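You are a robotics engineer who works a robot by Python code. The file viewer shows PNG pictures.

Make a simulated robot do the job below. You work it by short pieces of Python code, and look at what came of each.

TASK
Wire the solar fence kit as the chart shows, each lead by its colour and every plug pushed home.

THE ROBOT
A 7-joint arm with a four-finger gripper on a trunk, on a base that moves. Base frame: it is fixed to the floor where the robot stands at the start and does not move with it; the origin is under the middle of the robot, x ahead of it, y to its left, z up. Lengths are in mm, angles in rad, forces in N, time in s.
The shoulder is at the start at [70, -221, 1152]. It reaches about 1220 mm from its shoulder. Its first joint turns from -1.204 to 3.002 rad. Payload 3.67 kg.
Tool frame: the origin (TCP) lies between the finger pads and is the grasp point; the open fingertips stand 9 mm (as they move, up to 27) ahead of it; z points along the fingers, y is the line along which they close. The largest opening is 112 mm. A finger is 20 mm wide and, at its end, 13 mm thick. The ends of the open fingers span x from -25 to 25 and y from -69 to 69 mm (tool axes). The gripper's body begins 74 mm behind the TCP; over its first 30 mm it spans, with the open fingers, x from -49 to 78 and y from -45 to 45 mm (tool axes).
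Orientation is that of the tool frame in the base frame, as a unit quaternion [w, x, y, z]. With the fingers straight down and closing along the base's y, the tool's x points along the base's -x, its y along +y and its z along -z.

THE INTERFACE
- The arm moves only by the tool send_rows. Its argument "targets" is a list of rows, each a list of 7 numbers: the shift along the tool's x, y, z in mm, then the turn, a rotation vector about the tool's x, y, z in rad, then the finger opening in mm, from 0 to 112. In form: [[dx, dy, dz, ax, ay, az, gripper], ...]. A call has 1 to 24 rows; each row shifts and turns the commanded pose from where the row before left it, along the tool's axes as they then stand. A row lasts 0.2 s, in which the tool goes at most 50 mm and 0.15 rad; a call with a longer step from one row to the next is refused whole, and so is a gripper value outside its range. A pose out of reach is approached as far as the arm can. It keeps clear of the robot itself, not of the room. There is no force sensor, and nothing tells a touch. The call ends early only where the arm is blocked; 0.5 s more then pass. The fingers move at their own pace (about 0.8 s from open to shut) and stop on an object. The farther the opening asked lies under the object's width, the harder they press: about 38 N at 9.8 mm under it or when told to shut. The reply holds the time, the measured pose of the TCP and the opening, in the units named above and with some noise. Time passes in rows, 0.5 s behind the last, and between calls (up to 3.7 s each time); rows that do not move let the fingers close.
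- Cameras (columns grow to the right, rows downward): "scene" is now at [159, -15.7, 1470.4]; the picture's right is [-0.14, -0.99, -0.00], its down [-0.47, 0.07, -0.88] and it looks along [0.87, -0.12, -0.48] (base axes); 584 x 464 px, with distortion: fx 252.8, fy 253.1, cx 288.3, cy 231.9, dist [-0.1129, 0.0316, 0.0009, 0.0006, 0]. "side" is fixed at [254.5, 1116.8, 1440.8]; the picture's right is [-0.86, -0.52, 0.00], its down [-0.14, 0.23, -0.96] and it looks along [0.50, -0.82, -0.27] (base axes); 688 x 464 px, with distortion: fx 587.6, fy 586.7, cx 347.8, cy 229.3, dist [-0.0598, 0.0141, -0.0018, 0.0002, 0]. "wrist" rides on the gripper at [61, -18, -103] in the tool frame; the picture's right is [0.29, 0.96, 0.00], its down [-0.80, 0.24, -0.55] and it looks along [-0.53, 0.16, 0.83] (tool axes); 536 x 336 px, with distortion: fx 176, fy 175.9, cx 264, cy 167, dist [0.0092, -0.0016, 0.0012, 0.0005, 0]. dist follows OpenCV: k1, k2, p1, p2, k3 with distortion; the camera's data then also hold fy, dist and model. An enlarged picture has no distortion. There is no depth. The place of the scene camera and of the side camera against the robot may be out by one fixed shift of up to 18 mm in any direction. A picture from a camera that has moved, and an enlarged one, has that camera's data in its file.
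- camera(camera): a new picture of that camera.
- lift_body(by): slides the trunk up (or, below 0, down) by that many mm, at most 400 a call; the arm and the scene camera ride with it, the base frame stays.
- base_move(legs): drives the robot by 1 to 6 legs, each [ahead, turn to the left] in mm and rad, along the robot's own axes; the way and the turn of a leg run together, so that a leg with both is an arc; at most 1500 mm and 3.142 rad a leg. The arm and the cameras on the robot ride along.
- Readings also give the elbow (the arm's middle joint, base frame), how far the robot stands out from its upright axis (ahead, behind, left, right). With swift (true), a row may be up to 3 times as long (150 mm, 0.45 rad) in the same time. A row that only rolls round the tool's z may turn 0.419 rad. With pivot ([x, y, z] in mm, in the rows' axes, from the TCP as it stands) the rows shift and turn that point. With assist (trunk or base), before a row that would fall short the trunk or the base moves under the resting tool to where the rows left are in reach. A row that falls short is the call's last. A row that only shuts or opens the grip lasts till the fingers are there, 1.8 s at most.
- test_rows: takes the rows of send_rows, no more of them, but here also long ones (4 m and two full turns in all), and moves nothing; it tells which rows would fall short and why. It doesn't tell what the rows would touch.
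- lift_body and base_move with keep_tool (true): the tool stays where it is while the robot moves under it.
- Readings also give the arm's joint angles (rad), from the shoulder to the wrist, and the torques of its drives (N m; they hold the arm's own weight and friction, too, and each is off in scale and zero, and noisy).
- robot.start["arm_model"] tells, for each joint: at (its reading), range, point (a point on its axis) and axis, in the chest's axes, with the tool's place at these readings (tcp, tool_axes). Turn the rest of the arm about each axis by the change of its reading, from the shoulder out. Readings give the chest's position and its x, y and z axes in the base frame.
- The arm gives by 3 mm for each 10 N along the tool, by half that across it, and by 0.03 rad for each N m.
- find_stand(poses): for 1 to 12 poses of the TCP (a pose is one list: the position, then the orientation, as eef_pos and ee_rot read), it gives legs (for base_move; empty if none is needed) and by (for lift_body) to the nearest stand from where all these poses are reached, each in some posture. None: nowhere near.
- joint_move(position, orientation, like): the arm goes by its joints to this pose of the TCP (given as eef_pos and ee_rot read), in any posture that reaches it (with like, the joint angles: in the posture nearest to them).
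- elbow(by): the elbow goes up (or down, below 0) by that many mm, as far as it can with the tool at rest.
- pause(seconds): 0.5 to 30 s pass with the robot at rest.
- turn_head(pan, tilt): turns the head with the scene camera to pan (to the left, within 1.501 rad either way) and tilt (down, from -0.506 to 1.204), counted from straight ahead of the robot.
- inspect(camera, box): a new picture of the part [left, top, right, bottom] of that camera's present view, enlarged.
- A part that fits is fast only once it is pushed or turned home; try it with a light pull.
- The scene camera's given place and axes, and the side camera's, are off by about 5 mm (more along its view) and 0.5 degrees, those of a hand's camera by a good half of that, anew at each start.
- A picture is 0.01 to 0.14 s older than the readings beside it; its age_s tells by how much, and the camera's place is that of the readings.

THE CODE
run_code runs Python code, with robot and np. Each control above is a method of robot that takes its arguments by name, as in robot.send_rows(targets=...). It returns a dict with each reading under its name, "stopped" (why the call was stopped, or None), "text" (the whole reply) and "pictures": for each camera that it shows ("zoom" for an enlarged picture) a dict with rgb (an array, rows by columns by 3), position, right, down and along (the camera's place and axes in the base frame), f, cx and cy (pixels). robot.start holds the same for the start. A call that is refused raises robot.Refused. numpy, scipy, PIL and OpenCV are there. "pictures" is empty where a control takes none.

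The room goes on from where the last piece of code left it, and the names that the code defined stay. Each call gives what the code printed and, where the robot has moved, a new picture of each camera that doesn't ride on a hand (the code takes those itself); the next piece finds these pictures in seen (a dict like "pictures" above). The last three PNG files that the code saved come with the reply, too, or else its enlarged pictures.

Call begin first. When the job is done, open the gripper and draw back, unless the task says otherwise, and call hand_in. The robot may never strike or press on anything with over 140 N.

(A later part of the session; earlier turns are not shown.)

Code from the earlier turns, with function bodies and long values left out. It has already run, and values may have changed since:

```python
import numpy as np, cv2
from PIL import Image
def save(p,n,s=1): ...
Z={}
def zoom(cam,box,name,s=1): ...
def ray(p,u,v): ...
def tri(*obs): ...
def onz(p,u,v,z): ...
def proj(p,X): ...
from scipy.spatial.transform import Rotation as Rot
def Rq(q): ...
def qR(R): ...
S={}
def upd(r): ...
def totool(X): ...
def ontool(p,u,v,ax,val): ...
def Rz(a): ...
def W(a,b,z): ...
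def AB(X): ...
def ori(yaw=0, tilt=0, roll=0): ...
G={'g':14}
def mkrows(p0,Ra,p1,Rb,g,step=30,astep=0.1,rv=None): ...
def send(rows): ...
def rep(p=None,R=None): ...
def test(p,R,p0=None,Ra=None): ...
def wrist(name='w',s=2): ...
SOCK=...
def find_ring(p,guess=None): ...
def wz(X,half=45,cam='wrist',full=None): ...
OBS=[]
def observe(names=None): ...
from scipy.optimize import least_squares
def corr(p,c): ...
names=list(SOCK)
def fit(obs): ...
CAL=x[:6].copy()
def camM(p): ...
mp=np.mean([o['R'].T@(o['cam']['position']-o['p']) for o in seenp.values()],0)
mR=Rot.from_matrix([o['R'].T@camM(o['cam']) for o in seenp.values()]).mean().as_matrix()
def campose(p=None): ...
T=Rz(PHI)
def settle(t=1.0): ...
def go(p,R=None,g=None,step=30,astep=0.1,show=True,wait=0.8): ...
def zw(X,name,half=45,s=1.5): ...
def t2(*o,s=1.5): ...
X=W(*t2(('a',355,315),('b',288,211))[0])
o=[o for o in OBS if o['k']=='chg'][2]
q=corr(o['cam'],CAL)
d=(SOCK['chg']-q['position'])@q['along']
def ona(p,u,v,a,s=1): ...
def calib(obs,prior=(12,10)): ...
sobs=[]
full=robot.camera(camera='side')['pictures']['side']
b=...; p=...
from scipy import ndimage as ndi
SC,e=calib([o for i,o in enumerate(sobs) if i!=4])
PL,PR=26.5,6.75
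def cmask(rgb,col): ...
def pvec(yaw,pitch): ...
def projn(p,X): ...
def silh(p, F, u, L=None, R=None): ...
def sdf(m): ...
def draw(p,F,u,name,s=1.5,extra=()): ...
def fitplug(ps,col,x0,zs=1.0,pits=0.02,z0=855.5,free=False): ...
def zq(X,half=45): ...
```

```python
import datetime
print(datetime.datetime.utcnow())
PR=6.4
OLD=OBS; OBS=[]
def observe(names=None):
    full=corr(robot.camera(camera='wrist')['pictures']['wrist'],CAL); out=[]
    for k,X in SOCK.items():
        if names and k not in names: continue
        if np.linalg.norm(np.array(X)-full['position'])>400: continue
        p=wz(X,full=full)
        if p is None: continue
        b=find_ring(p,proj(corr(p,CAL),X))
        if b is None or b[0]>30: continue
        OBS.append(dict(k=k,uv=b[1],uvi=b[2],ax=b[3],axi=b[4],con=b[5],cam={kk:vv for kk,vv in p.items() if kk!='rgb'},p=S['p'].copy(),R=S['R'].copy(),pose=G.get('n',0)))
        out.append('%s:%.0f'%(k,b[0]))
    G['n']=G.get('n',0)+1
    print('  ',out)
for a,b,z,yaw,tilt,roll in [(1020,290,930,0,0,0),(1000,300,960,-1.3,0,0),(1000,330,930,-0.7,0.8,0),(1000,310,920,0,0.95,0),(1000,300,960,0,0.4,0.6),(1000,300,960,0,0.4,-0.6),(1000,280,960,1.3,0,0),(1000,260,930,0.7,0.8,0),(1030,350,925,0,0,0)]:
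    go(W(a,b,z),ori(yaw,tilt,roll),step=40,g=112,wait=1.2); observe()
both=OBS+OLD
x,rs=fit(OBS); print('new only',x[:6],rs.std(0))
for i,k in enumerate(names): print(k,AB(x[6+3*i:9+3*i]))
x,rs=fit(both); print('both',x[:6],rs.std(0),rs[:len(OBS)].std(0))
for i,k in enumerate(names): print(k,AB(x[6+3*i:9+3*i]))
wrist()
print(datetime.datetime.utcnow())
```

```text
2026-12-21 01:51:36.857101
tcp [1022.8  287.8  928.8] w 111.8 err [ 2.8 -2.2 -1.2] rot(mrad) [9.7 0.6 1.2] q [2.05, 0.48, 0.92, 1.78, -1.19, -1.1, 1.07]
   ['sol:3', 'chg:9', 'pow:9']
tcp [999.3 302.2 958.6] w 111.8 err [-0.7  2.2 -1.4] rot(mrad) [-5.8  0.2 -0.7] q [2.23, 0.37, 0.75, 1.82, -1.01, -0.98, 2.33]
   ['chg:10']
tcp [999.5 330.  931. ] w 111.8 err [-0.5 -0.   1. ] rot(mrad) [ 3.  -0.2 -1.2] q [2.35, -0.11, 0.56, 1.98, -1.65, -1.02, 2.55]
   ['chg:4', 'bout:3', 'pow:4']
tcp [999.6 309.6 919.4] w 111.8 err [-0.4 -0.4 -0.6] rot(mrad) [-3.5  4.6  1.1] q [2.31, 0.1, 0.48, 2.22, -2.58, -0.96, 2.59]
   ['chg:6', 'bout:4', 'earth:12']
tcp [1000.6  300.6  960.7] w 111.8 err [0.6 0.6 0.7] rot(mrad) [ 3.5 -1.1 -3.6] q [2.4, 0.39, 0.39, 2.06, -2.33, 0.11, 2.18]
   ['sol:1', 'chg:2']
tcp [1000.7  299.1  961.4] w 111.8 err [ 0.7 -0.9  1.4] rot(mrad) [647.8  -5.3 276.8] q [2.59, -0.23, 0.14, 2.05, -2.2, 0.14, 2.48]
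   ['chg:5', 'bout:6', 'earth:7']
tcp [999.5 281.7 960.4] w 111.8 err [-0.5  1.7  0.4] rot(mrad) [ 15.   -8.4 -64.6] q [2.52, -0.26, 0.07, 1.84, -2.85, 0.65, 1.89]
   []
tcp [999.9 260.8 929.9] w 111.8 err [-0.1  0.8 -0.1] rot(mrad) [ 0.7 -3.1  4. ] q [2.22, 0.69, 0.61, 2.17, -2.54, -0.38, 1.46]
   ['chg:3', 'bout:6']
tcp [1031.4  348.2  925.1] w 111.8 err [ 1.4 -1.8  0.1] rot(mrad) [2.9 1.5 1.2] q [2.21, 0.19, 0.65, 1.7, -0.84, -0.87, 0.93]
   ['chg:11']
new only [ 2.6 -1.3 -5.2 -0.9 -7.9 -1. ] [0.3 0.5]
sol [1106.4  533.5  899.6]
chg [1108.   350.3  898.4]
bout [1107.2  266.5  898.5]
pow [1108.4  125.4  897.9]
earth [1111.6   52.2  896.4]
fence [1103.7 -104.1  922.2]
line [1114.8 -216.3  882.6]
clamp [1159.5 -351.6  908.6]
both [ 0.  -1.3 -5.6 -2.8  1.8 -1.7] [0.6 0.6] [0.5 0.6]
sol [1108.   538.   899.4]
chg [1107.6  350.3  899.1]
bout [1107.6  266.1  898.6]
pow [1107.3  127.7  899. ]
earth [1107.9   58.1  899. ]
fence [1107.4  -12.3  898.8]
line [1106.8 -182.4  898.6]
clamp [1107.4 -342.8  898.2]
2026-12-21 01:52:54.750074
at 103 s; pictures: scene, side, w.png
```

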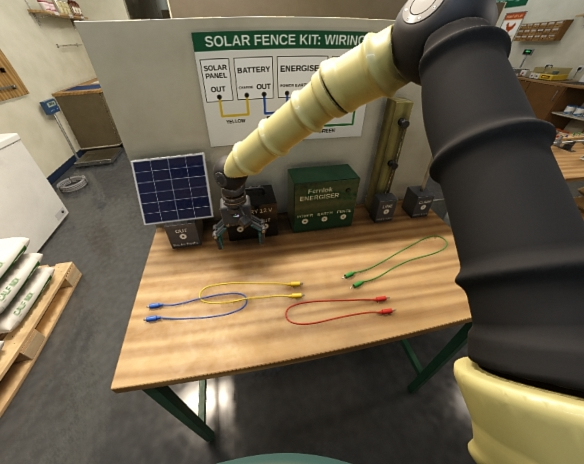

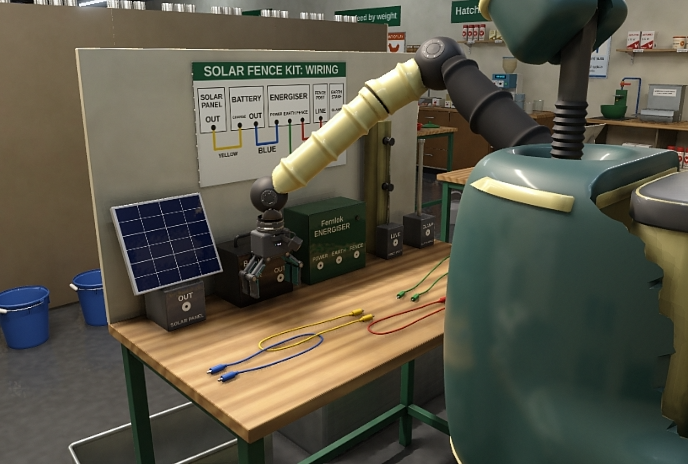

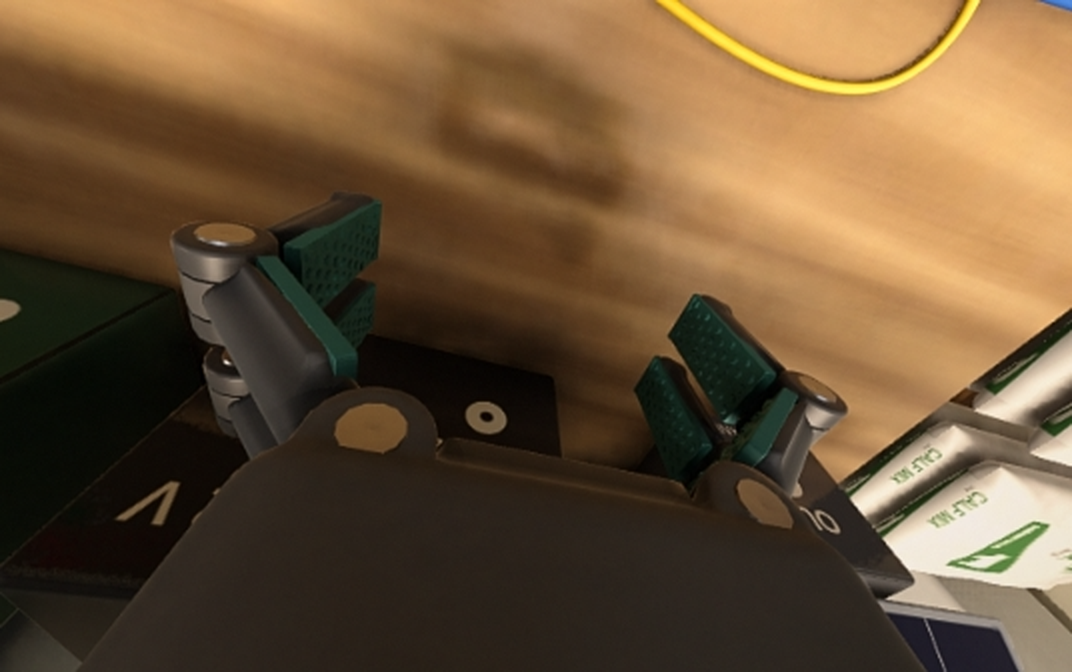

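```python
CAL=x[:6].copy()
for i,k in enumerate(names): SOCK[k]=x[6+3*i:9+3*i].copy()
SC,e=calib([(o[0],o[1],SOCK[k]) for o,k in zip(sobs,names) if k!='earth'])
def go(p,R=None,g=None,step=30,astep=0.1,show=True,wait=0.8):
    if R is None: R=S['R']
    if g is not None: G['g']=g
    ok=send(mkrows(S['p'],S['R'],np.array(p,float),R,G['g'],step,astep))
    settle(wait)
    if show: rep(p,R)
    if not ok or np.linalg.norm(S['p']-p)>10 or Rot.from_matrix(S['R']@R.T).magnitude()>0.06: raise RuntimeError('stopped or short')
def fine(p,R,tol=0.4,n=3):
    for i in range(n):
        if np.linalg.norm(S['p']-p)<tol and Rot.from_matrix(S['R']@R.T).magnitude()<0.004: break
        go(p,R,show=False)
    rep(p,R)
ZT=849.7
def gpose(x,th,e,h0):
    u=pvec(x[3],0); P=W(*x[:3])-u*(e+25*np.cos(th)+26*np.sin(th)); P[2]=ZT+h0+25*np.sin(th)+26.5*np.cos(th)
    return P,ori(x[3],th)
def zs(X,name,half=40,cam='side',s=1):
    c=SC if cam=='side' else G.get('HC',np.zeros(6))
    p=wz(X,half,cam=cam,full=corr(robot.camera(camera=cam)['pictures'][cam],c)); p=corr(p,c); Z[name]=p
    save(p,name+'.png',s); return p
go(W(960,280,960),ori(-0.4,0.0),g=60)
y1=np.array([881.3,197.3,855.9,-1.692,0])
P,R=gpose(y1,0.035,10,45)
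go(P,R,g=50)
y1=fitplug([zq(W(883,210,855))],'y',y1[[0,1,3]],z0=856.1,zs=0.2)
P,R=gpose(y1,0.035,10,16)
go(P,R,g=28); fine(P,R)
y1b=fitplug([zq(W(883,210,855))],'y',y1[[0,1,3]],z0=856.1,zs=0.2)
zs(W(883,215,865),'a',cam='scene',half=45)
zs(W(883,215,865),'b',half=50)
```

```text
tcp [957.6 280.8 959.3] w 59.6 err [-2.4  0.8 -0.7] rot(mrad) [-6.2  0.5  1.2] q [2.41, 0.24, 0.52, 1.94, -0.78, -0.77, 1.29]
tcp [885.8 234.3 922. ] w 49.5 err [ 0.2  1.4 -0. ] rot(mrad) [ 6.9 -0.6 -6.8] q [2.55, 0.01, 0.24, 2.14, -0.38, -0.46, 2.24]
plug front [882.8 198.5 856.1] yaw -1.697 pitch -0.000 [] median res 0.13
tcp [887.3 233.9 893.8] w 27.6 err [-0.  -0.3  0.8] rot(mrad) [-0.6  0.4  0.2] q [2.5, -0.01, 0.22, 2.13, -0.4, -0.42, 2.26]
tcp [888.4 233.6 893.4] w 27.6 err [ 1.1 -0.5  0.3] rot(mrad) [-1.8  1.4  0.8] q [2.49, -0.01, 0.22, 2.13, -0.4, -0.42, 2.26]
plug front [883.4 196.8 856.1] yaw -1.695 pitch 0.000 [] median res 0.13
at 116 s; pictures: scene, side, fit.png, a.png, b.png
```

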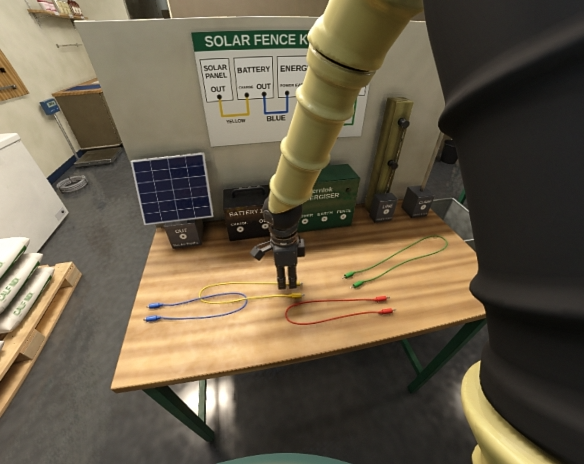

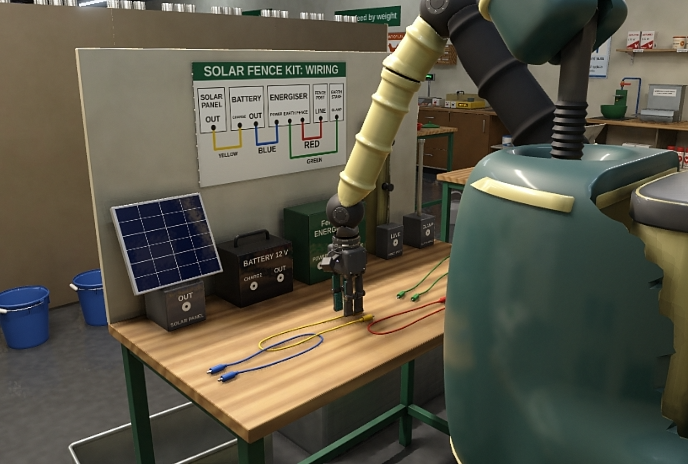

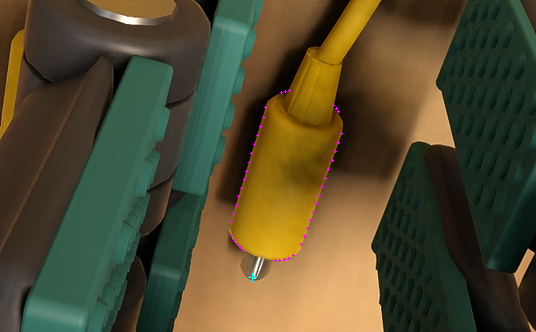

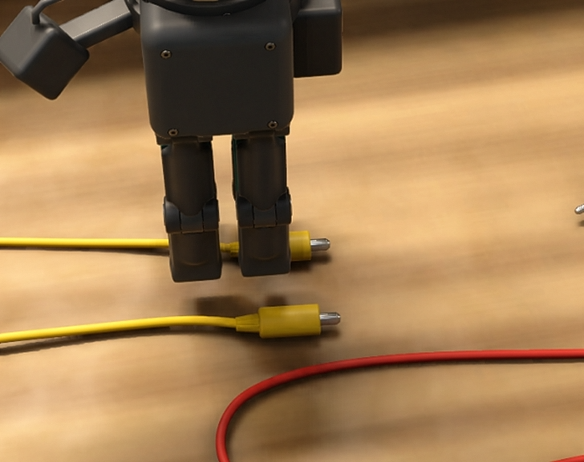

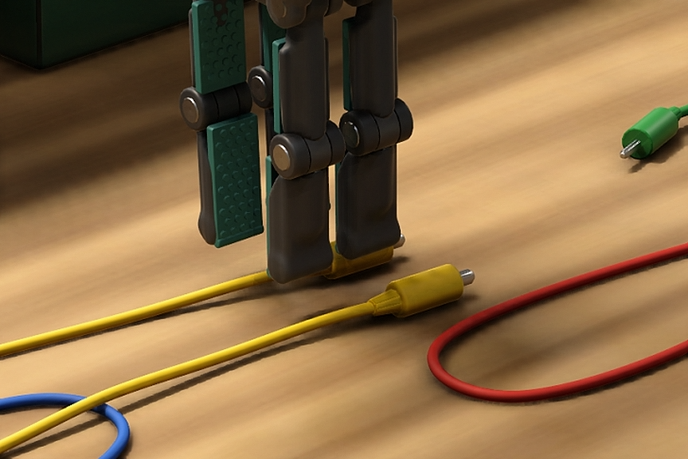

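```python
y1=y1b
for h in (6,3):
    P,R=gpose(y1,0.035,10,h); go(P,R,g=26,step=8)
def nudge(d,n=1,wait=0.8,g=None):
    if g is not None: G['g']=g
    p0=S['p'].copy(); dd=S['R'].T@(T@np.array(d,float))/n
    ok=send([[*map(float,dd),0,0,0,G['g']]]*n); settle(wait)
    print('moved',AB(S['p']-p0),'tcp',AB(S['p']),'enc',AB(S['r']['eef_pos']),'w',S['w'],'tq',S['r']['joint torques'])
    return ok
for i in range(3): nudge([0,0,-1])
zs(W(883,215,865),'b',half=50)
zw(W(883,210,855),'a')
```

```text
tcp [887.6 233.9 882.4] w 25.8 err [-0.3  1.5 -0.7] rot(mrad) [-1.9 -5.6  2.7] q [2.48, -0.03, 0.22, 2.13, -0.4, -0.39, 2.26]
tcp [886.5 231.7 881.2] w 25.8 err [-1.4 -0.7  1.2] rot(mrad) [-1.1  1.7  2.3] q [2.47, -0.02, 0.22, 2.13, -0.4, -0.39, 2.25]
moved [ 2.3 -0.2 -1.9] tcp [888.8 231.6 879.4] enc [888.6 229.5 878.8] w 25.8 tq [35.55, 4.22, 0.59, -7.67, -0.49, 0.08, 0.18]
moved [-1.2  1.9 -0.2] tcp [887.7 233.5 879.1] enc [887.9 230.9 878.3] w 25.8 tq [36.0, 4.07, 0.9, -7.65, -0.46, 0.06, 0.3]
moved [ 0. -0.  0.] tcp [887.7 233.5 879.1] enc [887.9 230.9 878.3] w 25.8 tq [36.28, 4.53, 1.43, -7.06, -0.53, 0.12, 0.25]
at 123 s; pictures: scene, side, b.png, a.png
```

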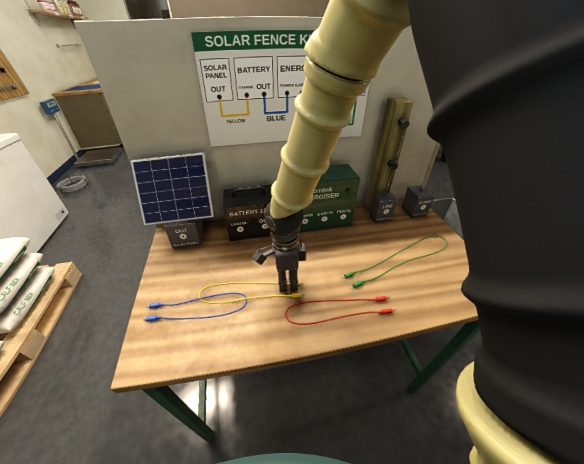

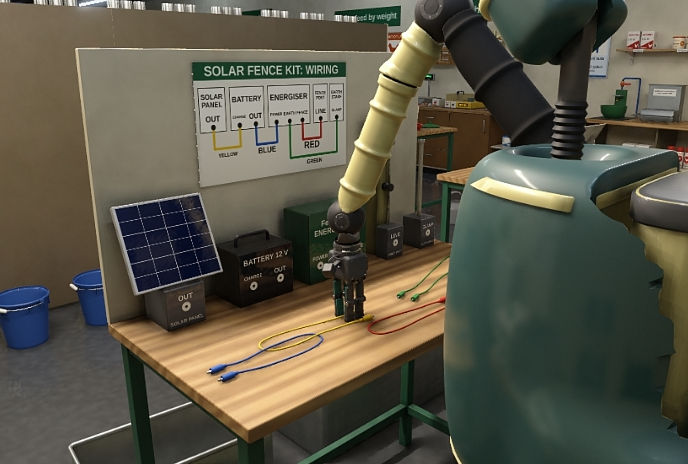

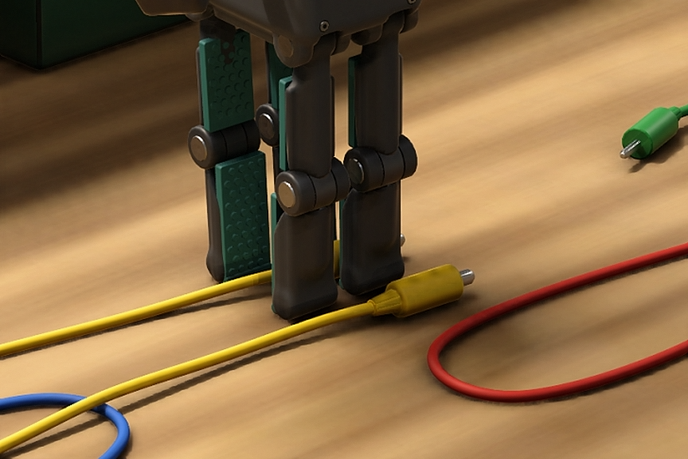

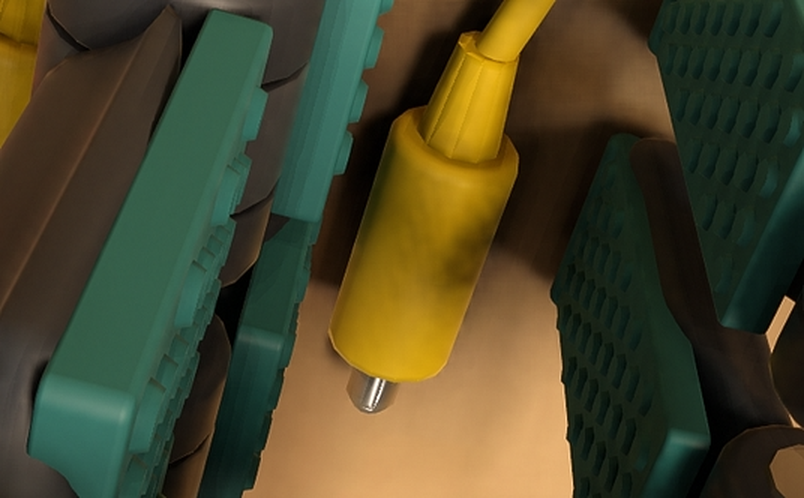

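```python
for i in range(2): nudge([0,0,-1])
zs(W(883,215,865),'b',half=30)
```

```text
moved [ 0.1  0.2 -0.1] tcp [887.7 233.7 879. ] enc [887.9 231.1 878.2] w 25.8 tq [34.47, 4.66, 0.75, -7.39, -0.51, 0.21, 0.24]
moved [ 0.2 -2.  -1.1] tcp [887.9 231.7 877.9] enc [887.9 231.  878.1] w 25.8 tq [33.4, 3.95, 1.15, -6.73, -0.52, 0.11, 0.26]
at 125 s; pictures: scene, side, b.png
```

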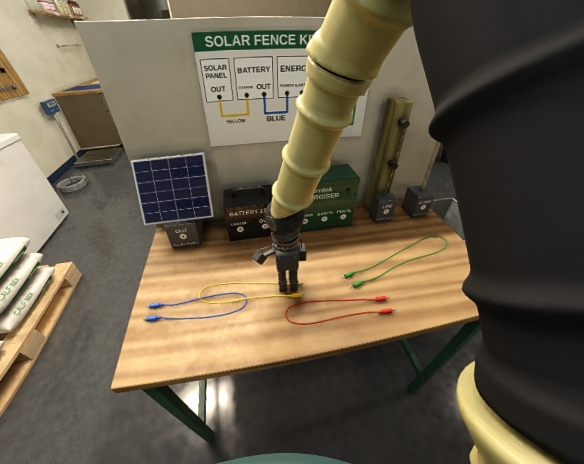

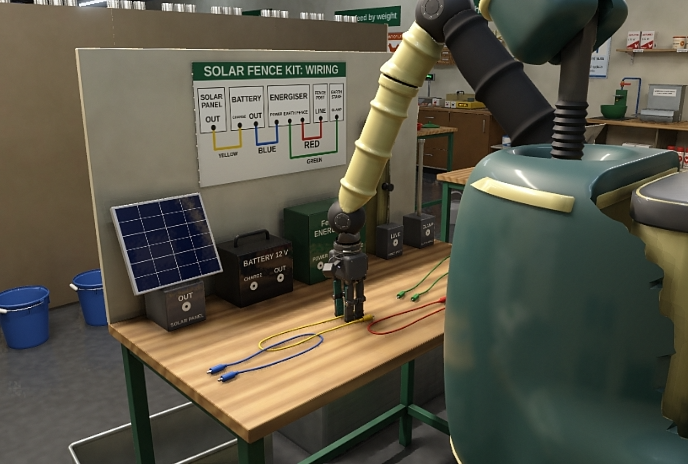

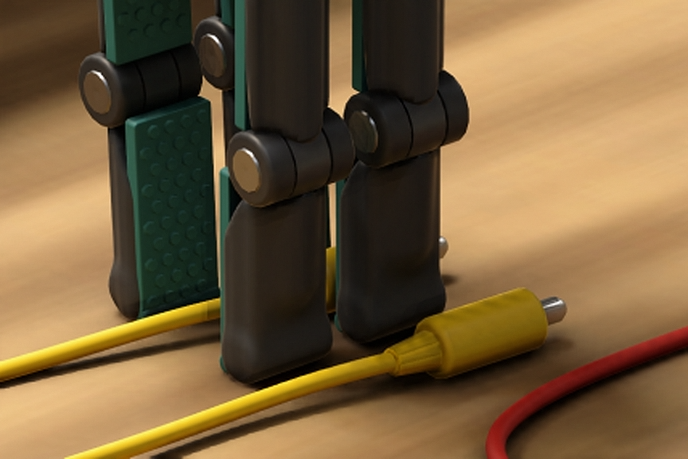

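```python
pa=Z['a']; pb=zq(W(883,210,855))
xa=fitplug([pa],'y',y1[[0,1,3]],z0=856.1,zs=0.2); xb=fitplug([pb],'y',y1[[0,1,3]],z0=856.1,zs=0.2)
# bundle fit with encoder poses instead of the camera's given pose
O2=[]
for o in OLD:
    q=dict(o);c=dict(o['cam']);c['position']=o['p']+o['R']@mp;c['right'],c['down'],c['along']=(o['R']@mR).T;q['cam']=c;O2.append(q)
x2,rs=fit(O2);print(x2[:6],rs.std(0))
for i,k in enumerate(names): print(k,AB(x2[6+3*i:9+3*i]))
print(S['r']['text'])
```

```text
plug front [882.4 199.3 856.1] yaw -1.699 pitch -0.000 [] median res 0.09
plug front [882.6 198.4 856.1] yaw -1.700 pitch 0.000 [] median res 0.10
[-0.7 -0.1 -6.2  0.6  0.1 -2.6] [0.3 0.6]
sol [1107.1  536.4  900.1]
chg [1109.   349.1  899.2]
bout [1107.   264.3  900.5]
pow [1107.8  126.6  899.8]
earth [1107.1   56.5  900.3]
fence [1106.6  -13.6  900.4]
line [1106.4 -183.5  900.1]
clamp [1106.5 -343.2  900.5]
clock: 125.3
eef_pos: [917.5, -5.0, 878.1]
ee_rot: [0.008, 0.828, 0.56, -0.013]
width: 25.8
joint angles: [2.468, -0.016, 0.213, 2.126, -0.4, -0.386, 2.25]
joint torques: [33.4, 3.95, 1.15, -6.73, -0.52, 0.11, 0.26]
elbow: [719.3, -33.7, 1536.0]
trunk travel left (down, up): [-600.0, 240.0]
robot x, y, heading: [361.3, 268.3, -0.254]
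stands out: [677.0, 280.0, 300.0, 300.0]
chest position: [360.6, 268.0, 1151.5]
chest axes: [[0.9682, -0.2502, 0.0002], [0.2502, 0.9682, 0.0002], [-0.0002, -0.0002, 1.0]]
head pan, tilt: [-0.201, 0.7]
at 125 s; pictures: fit.png
```

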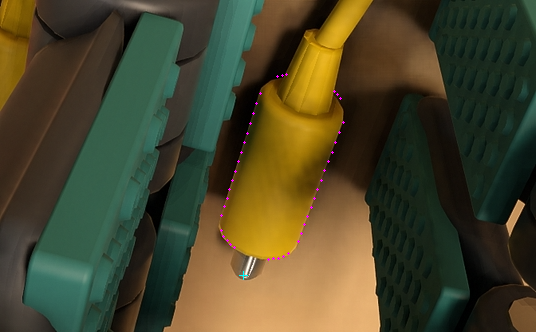

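```python
def settle(t=1.0):
    upd(robot.pause(seconds=t)); cp,cR=campose()
    S['p']=(S['p']+cp)/2; S['R']=Rot.from_matrix([S['R'],cR]).mean().as_matrix()
nudge([0,0,2])
def grip(g,wait=0.6):
    G['g']=g; send([[0,0,0,0,0,0,g]]); settle(wait); print('w',S['w'])
grip(18); grip(0)
zw(W(883,210,855),'a')
nudge([0,0,25],n=3)
zw(S['p']+S['R']@np.array([-25,0,21]),'b')
zs(S['p']+S['R']@np.array([-10,0,10]),'c',cam='scene',half=45)
```

```text
moved [-0.1 -0.1  0.1] tcp [887.8 231.5 878.1] enc [887.8 231.  878.2] w 25.8 tq [34.9, 4.22, 0.77, -7.58, -0.55, -0.04, 0.27]
w 18.4
w 12.9
moved [-1.3 -0.9 25.2] tcp [887.4 230.7 903. ] enc [887.2 229.7 902.3] w 12.9 tq [34.57, 3.73, 1.02, -8.06, -0.47, 0.13, 0.24]
at 131 s; pictures: scene, side, a.png, b.png, c.png
```

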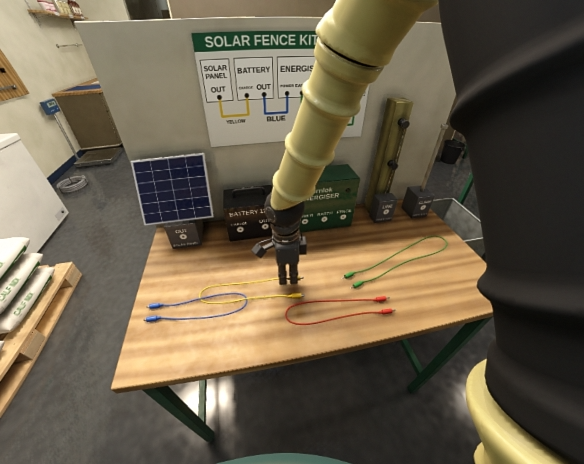

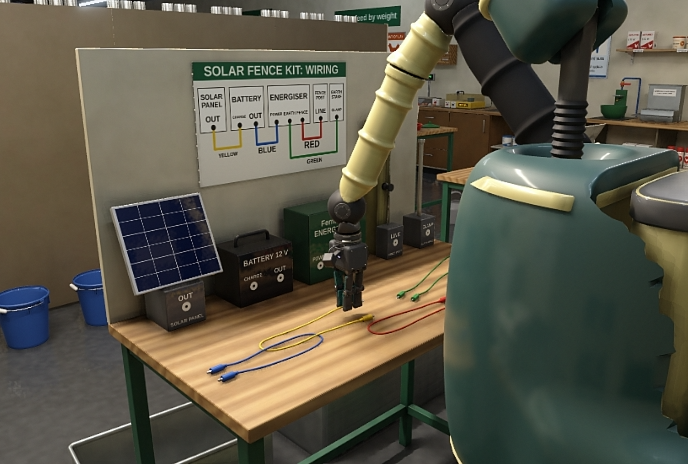

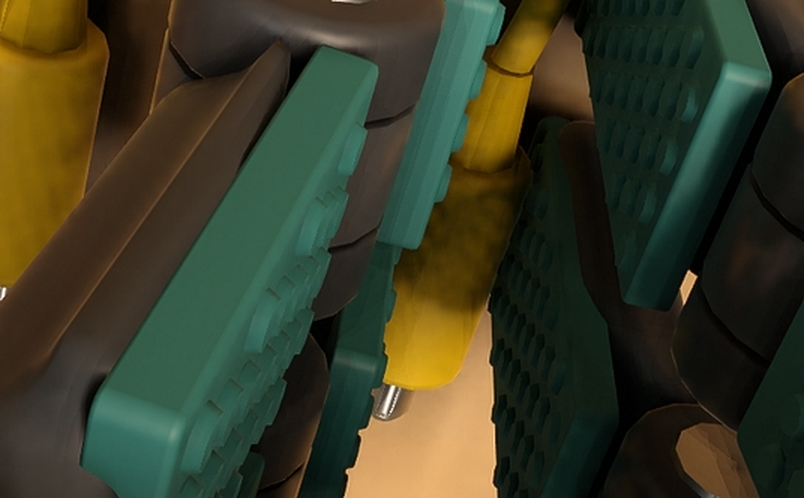

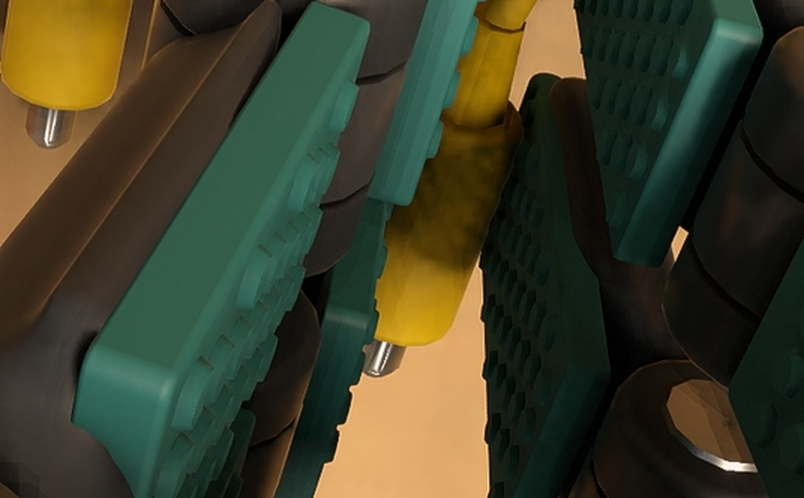

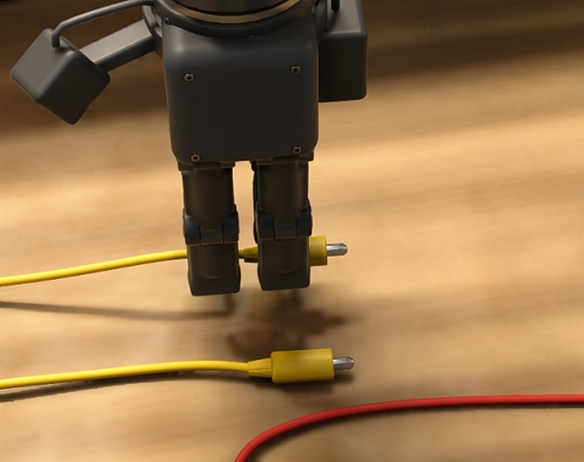

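```python
def camtool():
    # corrected wrist camera in tool axes
    c=dict(position=mp,right=mR[:,0],down=mR[:,1],along=mR[:,2]); return corr(c,CAL)
CT=camtool(); print(CT['position'])
def tz(p):
    q=dict(p); q.update(CT); return q
def inhand(p,x):
    # plug pose x (fitted in picture p) in tool axes
    M=camM(p);Mt=camM(CT); F=CT['position']+Mt@M.T@(W(*x[:3])-p['position']); u=Mt@M.T@pvec(x[3],x[4]); return F,u
Ft,ut=inhand(pb,xb); print(Ft,ut*100)
def pix(p,u,v,s=1.5): return (u+0.5)/s-0.5,(v+0.5)/s-0.5
def onplane(p,uv,ax,val):
    o,d=ray(p,*uv); return o+d*(val-o[ax])/d[ax]
print('tip ball',onplane(tz(Z['b']),pix(0,382,361),2,Ft[2]+0.5), onplane(tz(pb),(248,264),2,Ft[2]+0.5))
H=dict(F=np.array([Ft[0],0,Ft[2]]),th=0.035)
def ipose(k,gap,db=0,dz=0,th=None,yaw=0):
    R=ori(yaw,H['th'] if th is None else th); return SOCK[k]+W(-gap,db,dz)-R@H['F'],R
go(W(930,260,960),ori(-1.1,0.035),step=20,astep=0.1)
go(W(1000,350,945),ori(0,0.035),step=20,astep=0.1)
P,R=ipose('chg',25); go(P,R,step=15)
zw(S['p']+S['R']@np.array([-45,0,21]),'a')
zs(SOCK['chg']+W(-20,0,10),'b',half=55)
```

```text
[  64.8  -18.8 -106.7]
[-33.   -1.2  22.8] [-100.    -0.8    2.9]
tip ball [-42.    1.4  23.3] [-40.3  -1.1  23.3]
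tcp [930.  260.  958.5] w 12.9 err [-0.  -0.  -1.5] rot(mrad) [ 1.3  2.9 -3.6] q [2.52, 0.12, 0.37, 2.03, -0.6, -0.63, 1.85]
tcp [1000.3  349.3  945. ] w 12.9 err [ 0.3 -0.7 -0. ] rot(mrad) [-3.2 -8.3 -0.8] q [2.29, 0.19, 0.64, 1.81, -0.88, -0.82, 1.01]
tcp [1049.   351.3  921.4] w 12.9 err [0.2 1.1 0.6] rot(mrad) [ 0.4 -0.5 -1. ] q [2.2, 0.18, 0.65, 1.67, -0.88, -0.86, 0.95]
at 139 s; pictures: scene, side, a.png, b.png
```

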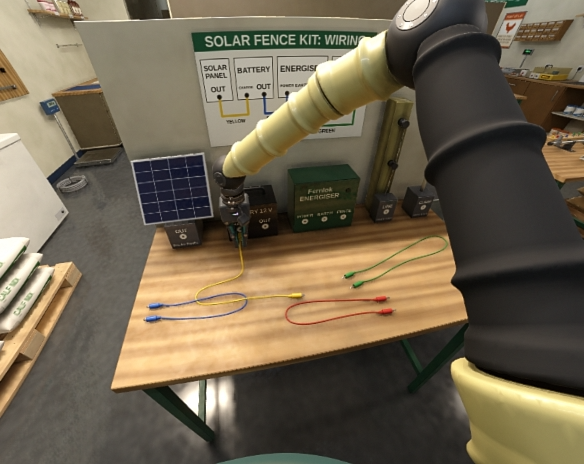

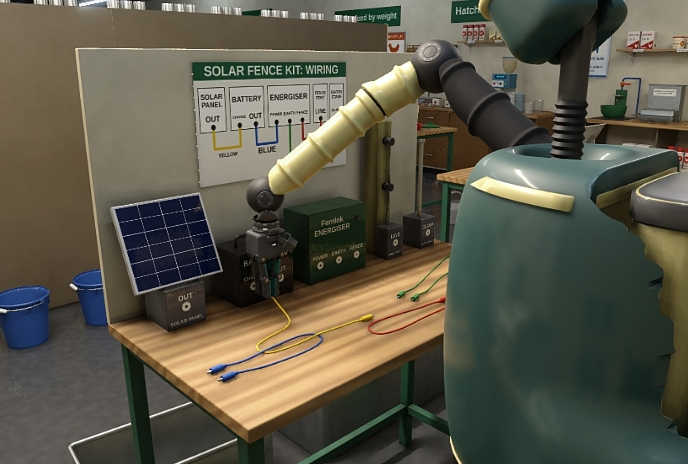

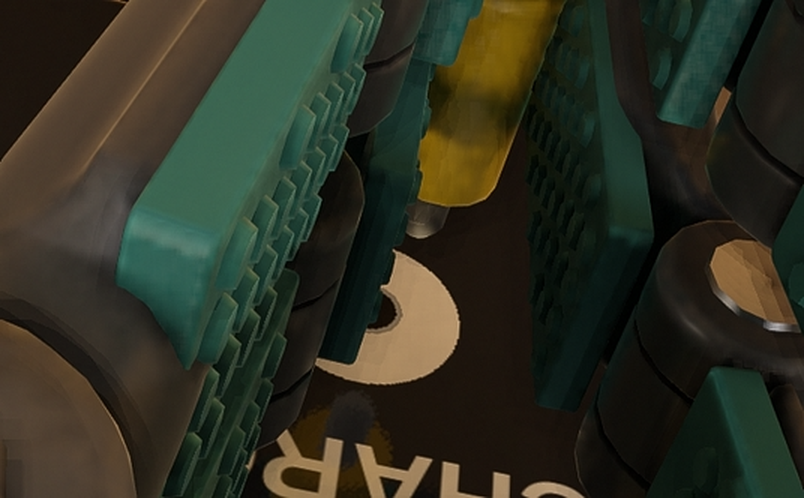

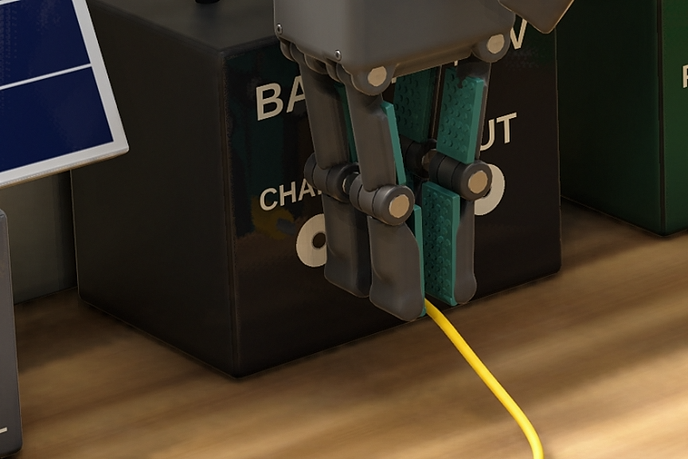

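```python
def ringfit(p,X0,asig=0.7,name='ring.png',RR=11.0):
    f=cv2.GaussianBlur(p['rgb'].astype(np.float32),(0,0),0.8); g=f.min(2)
    X0=AB(X0); th=np.linspace(0,2*np.pi,120,endpoint=False)
    def circ(x,r): return projn(p,(np.stack([np.full_like(th,x[0]),x[1]+r*np.cos(th),x[2]+r*np.sin(th)],1))@T.T)
    smp=lambda im,q: ndi.map_coordinates(im,[q[:,1],q[:,0]],order=1,mode='nearest')
    red=f[...,0]; white=np.where((f[...,0]>0.9*f[...,1])&(f[...,2]>0.5*f[...,0]),g,0)
    # coarse search
    best=None
    for db in np.arange(-5,5.1,0.5):
        for dz in np.arange(-5,5.1,0.5):
            x=X0+[0,db,dz]; s=np.clip(smp(white,circ(x,RR-0.7))-smp(white,circ(x,RR+0.7)),0,None).sum()
            if best is None or s>best[0]: best=(s,x)
    x=best[1]
    for it in range(2):
        rr=np.linspace(RR-1.6,RR+1.6,33); prof=np.stack([smp(g,circ(x,r)) for r in rr],1); wi=np.stack([smp(white,circ(x,r)) for r in rr],1)
        con=wi[:,:6].min(1)-prof[:,-6:].max(1); ok=con>0.45*np.percentile(con,95)
        pts=[]
        for i in np.where(ok)[0]:
            mid=(prof[i,:6].mean()+prof[i,-6:].mean())/2; j=np.argmax(prof[i]<mid)
            r=rr[j-1]+(rr[j]-rr[j-1])*(prof[i,j-1]-mid)/(prof[i,j-1]-prof[i,j]); pts.append(circ(x,r)[i])
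        rays=[ray(p,*q) for q in pts]; o=AB(rays[0][0]); D=np.array([AB(d) for _,d in rays])
        def res(x):
            Q=o+D*((x[0]-o[0])/D[:,0])[:,None]; return np.r_[(np.hypot(Q[:,1]-x[1],Q[:,2]-x[2])-RR)/0.3,(x[0]-X0[0])/asig]
        x=least_squares(res,x,loss='cauchy',f_scale=1).x
    im=cv2.resize(p['rgb'],None,fx=1.5,fy=1.5,interpolation=cv2.INTER_CUBIC)
    for q in pts: cv2.circle(im,tuple(int(round(t)) for t in (q+0.5)*1.5-0.5),1,(255,0,255),-1)
    return W(*x),im,len(pts),np.median(abs(res(x)[:-1]))*0.3
def align(k,name='a.png'):
    p=zq(S['p']+S['R']@(H['B']),half=45); Z['al']=p
    X,im,n,r=ringfit(p,SOCK[k])
    M=camM(p)@camM(CT).T; B=p['position']+M@(H['B']-CT['position'])
    d=AB(X-B)
    for Y,c in ((X,(255,0,0)),(B,(0,255,255)),(B+W(d[0],0,0),(0,255,0))):
        q=projn(p,Y);cv2.drawMarker(im,tuple(int(round(t)) for t in (q+0.5)*1.5-0.5),c,cv2.MARKER_CROSS,9,1)
    Image.fromarray(im).save(name)
    print('socket-ball',d,' tip gap %.1f'%(d[0]-2.7),'ring vs map',AB(X-SOCK[k]),n,'res %.2f'%r); return d
H['B']=onplane(tz(Z['b']) if False else tz(Z['a']),pix(0,423,220),2,21.9); print(H['B'])
d=align('chg')
```

```text
[-40.7   0.9  21.9]
socket-ball [16.9 -2.5 -1.9]  tip gap 14.2 ring vs map [-0.1 -0.4 -0.5] 61 res 0.03
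at 139 s; pictures: a.png
```

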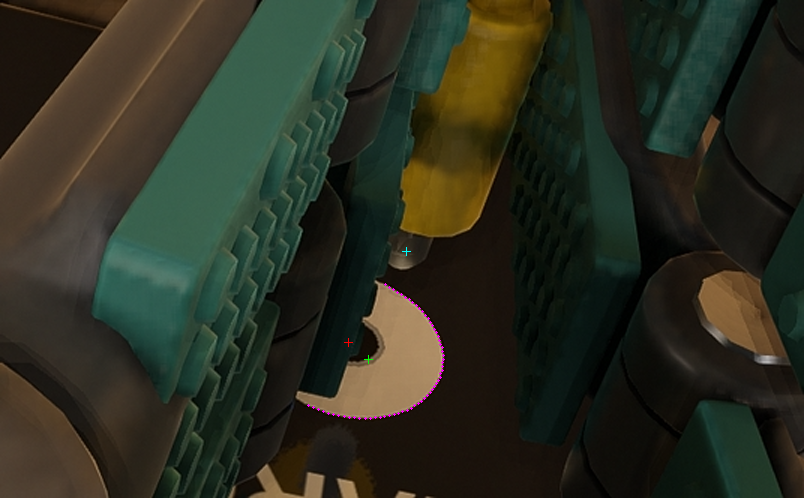

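```python
nudge([10,d[1],d[2]],n=3); d=align('chg')
zs(SOCK['chg']+W(-15,0,10),'b',half=40)
```

```text
moved [ 9.8 -1.8 -1.9] tcp [1058.7  349.6  919.5] enc [1059.2  349.2  920.2] w 12.9 tq [46.51, 2.88, 10.14, -10.41, -0.44, 0.17, 0.23]
socket-ball [7.4 0.1 0.4]  tip gap 4.7 ring vs map [-0.4  0.6 -0.4] 56 res 0.03
at 141 s; pictures: scene, side, a.png, b.png
```

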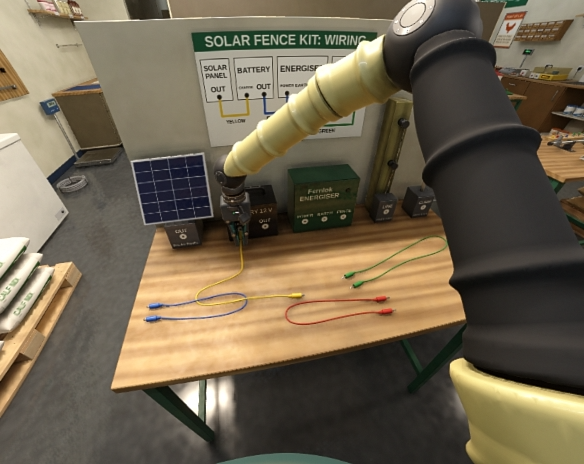

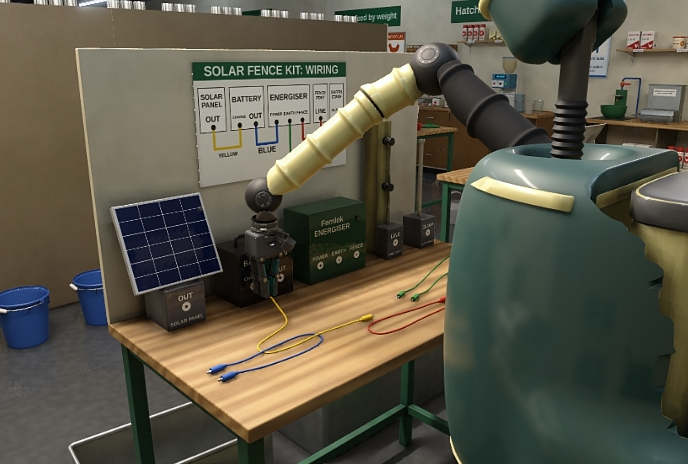

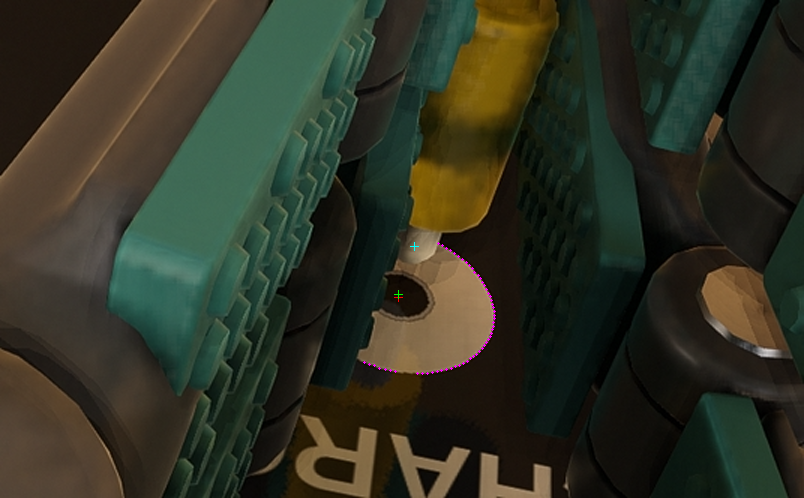

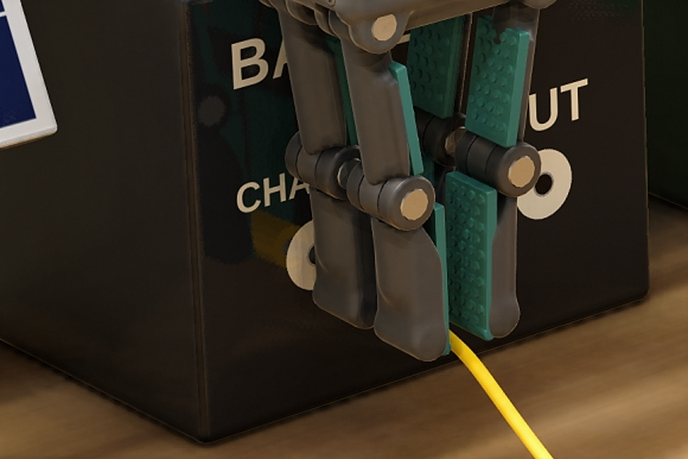

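```python
def pair(n):
    return cv2.resize(zq(S['p']+S['R']@(H['B']),half=45)['rgb'][40:300,170:400],None,fx=1.7,fy=1.7,interpolation=cv2.INTER_CUBIC)
ims=[]
for s in (4,3,3):
    nudge([s,0,0],n=2); ims.append(pair(0))
Image.fromarray(np.hstack(ims)).save('a.png')
d=align('chg','b.png')
```

```text
moved [ 4.8 -0.4  0.6] tcp [1063.5  349.2  920. ] enc [1063.   349.3  919.6] w 12.9 tq [46.12, 2.85, 10.03, -10.11, -0.48, 0.08, 0.25]
moved [ 2.5 -0.1  0. ] tcp [1066.   349.1  920.1] enc [1066.2  348.7  920.3] w 12.9 tq [45.49, 2.9, 9.45, -11.37, -0.81, 0.63, 0.22]
moved [1.9 0.2 0.9] tcp [1067.9  349.3  921. ] enc [1067.9  349.   921.1] w 12.9 tq [45.89, 2.98, 8.98, -12.9, -1.17, 1.17, 0.25]
socket-ball [-1.8 -0.5  0.4]  tip gap -4.5 ring vs map [ 0.  -0.2  1.7] 22 res 0.03
at 145 s; pictures: scene, side, a.png, b.png
```

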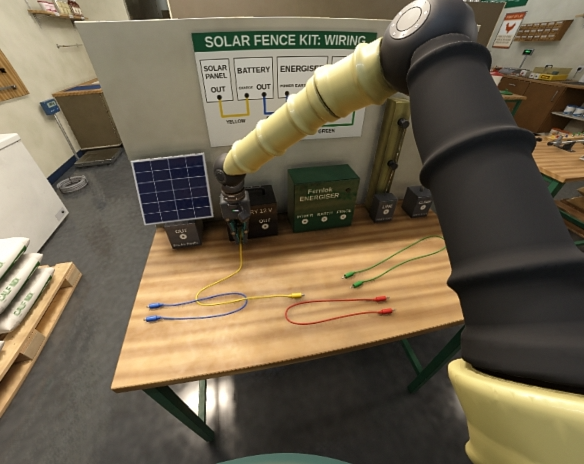

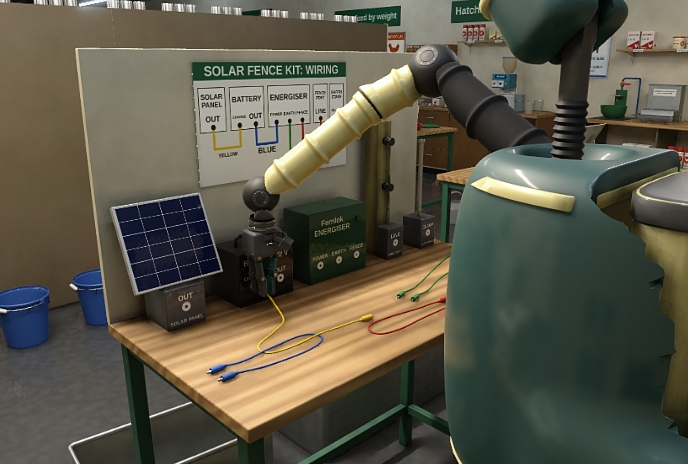

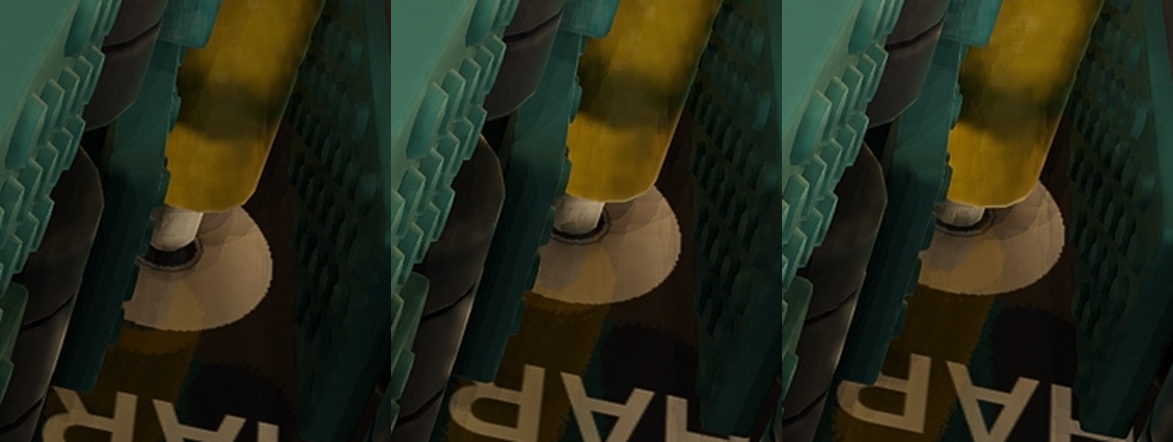

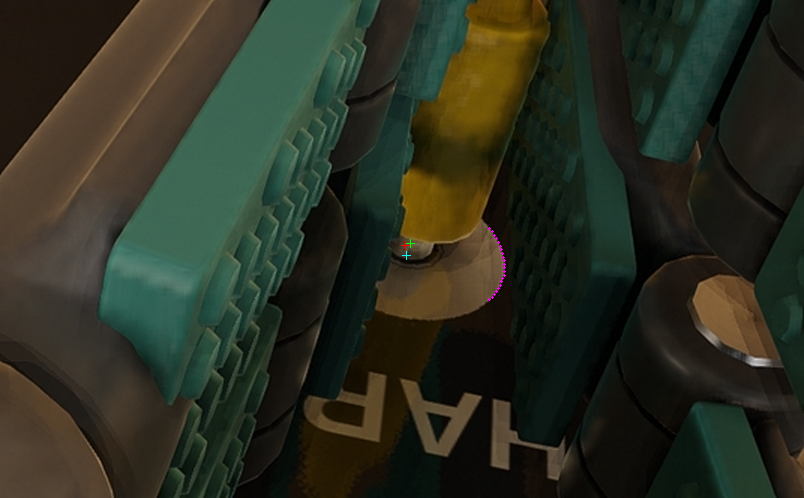

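```python
ims=[]
for s in (3,3,2):
    nudge([s,0,0],n=2); ims.append(pair(0))
Image.fromarray(np.hstack(ims)).save('a.png')
zs(SOCK['chg']+W(-15,0,10),'b',half=40)
```

```text
moved [ 0.7  0.5 -0.1] tcp [1068.6  349.8  920.8] enc [1068.2  350.8  921.1] w 12.9 tq [46.84, 4.45, 8.88, -14.9, -1.75, 1.74, 0.23]
moved [ 4.3 -0.2 -0.4] tcp [1072.8  349.6  920.4] enc [1072.6  349.9  920.4] w 12.9 tq [47.36, 3.57, 9.37, -14.43, -1.57, 1.74, 0.28]
moved [ 0.3 -0.1  0.2] tcp [1073.2  349.5  920.6] enc [1072.7  349.9  920.5] w 12.9 tq [47.44, 4.53, 9.37, -16.36, -2.09, 2.33, 0.21]
at 150 s; pictures: scene, side, a.png, b.png
```

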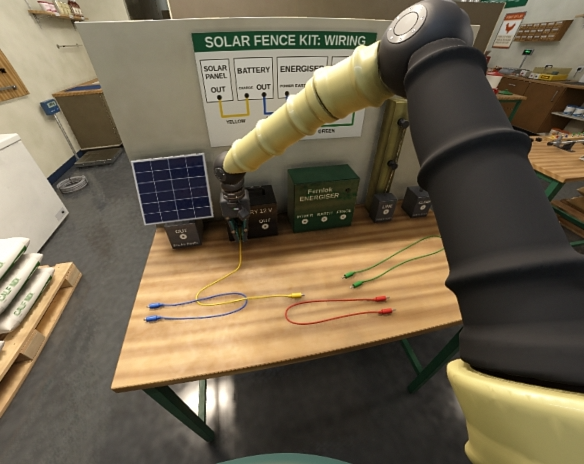

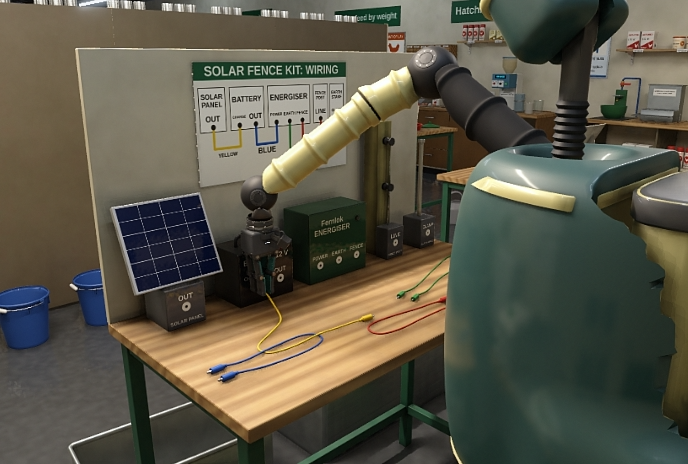

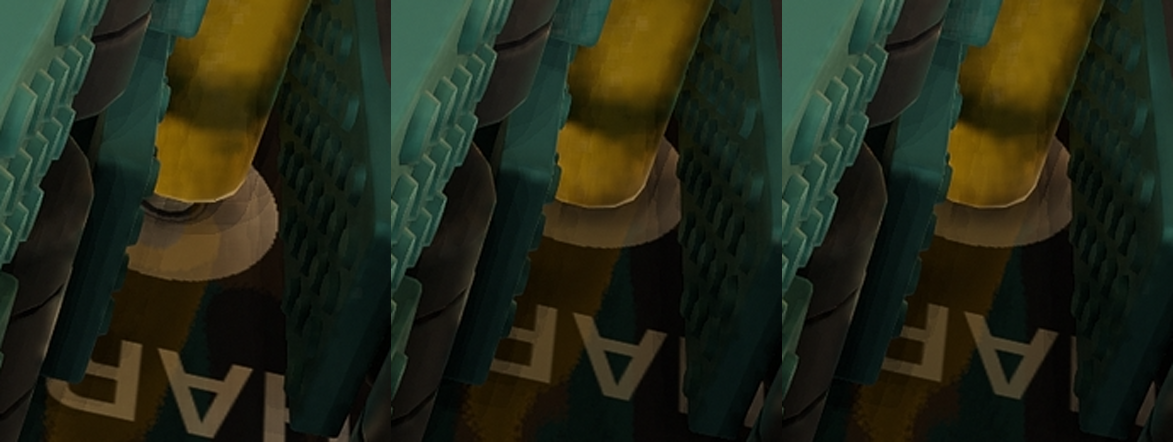

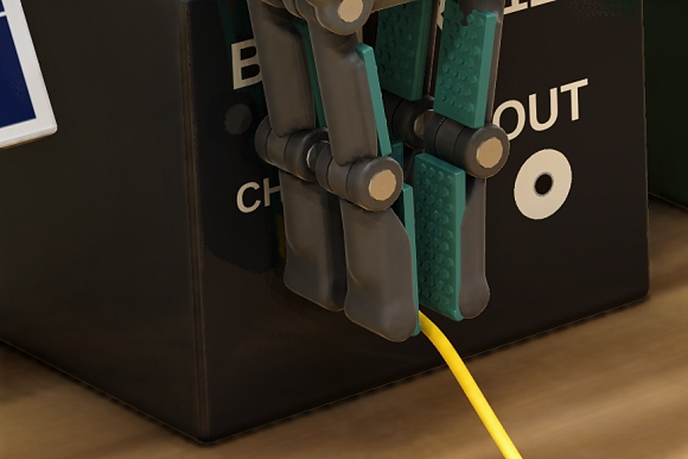

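```python
ims=[]
nudge([3,0,0],n=2); ims.append(pair(0)); rep(S['p'],ori(0,0.035))
nudge([-7,0,0],n=3); ims.append(pair(0)); rep(S['p'],ori(0,0.035))
nudge([-3,0,0],n=3); ims.append(pair(0)); rep(S['p'],ori(0,0.035))
Image.fromarray(np.hstack(ims)).save('a.png')
```

```text
moved [-0.3  0.3 -0.1] tcp [1072.9  349.8  920.5] enc [1073.   350.   920.8] w 12.9 tq [49.33, 4.97, 9.15, -20.95, -3.29, 3.95, 0.14]
tcp [1072.9  349.8  920.5] w 12.9 err [0. 0. 0.] rot(mrad) [-3.8 18.8 -1.1] q [2.16, 0.18, 0.66, 1.59, -0.85, -0.91, 0.89]
moved [-0.6 -0.6 -0.7] tcp [1072.3  349.2  919.8] enc [1072.6  349.9  920.3] w 12.9 tq [45.9, 3.53, 8.79, -9.77, -0.72, 0.25, 0.34]
tcp [1072.3  349.2  919.8] w 12.9 err [0. 0. 0.] rot(mrad) [-0.5  3.4  0.7] q [2.17, 0.18, 0.65, 1.61, -0.86, -0.89, 0.9]
moved [0.8 1.1 0.1] tcp [1073.1  350.3  919.9] enc [1072.4  349.9  920. ] w 12.9 tq [43.88, 1.77, 9.6, -7.01, 0.23, -0.66, 0.24]
tcp [1073.1  350.3  919.9] w 12.9 err [0. 0. 0.] rot(mrad) [ 0.4 -2.6 -0.6] q [2.17, 0.18, 0.65, 1.61, -0.86, -0.88, 0.9]
at 154 s; pictures: scene, side, a.png
```

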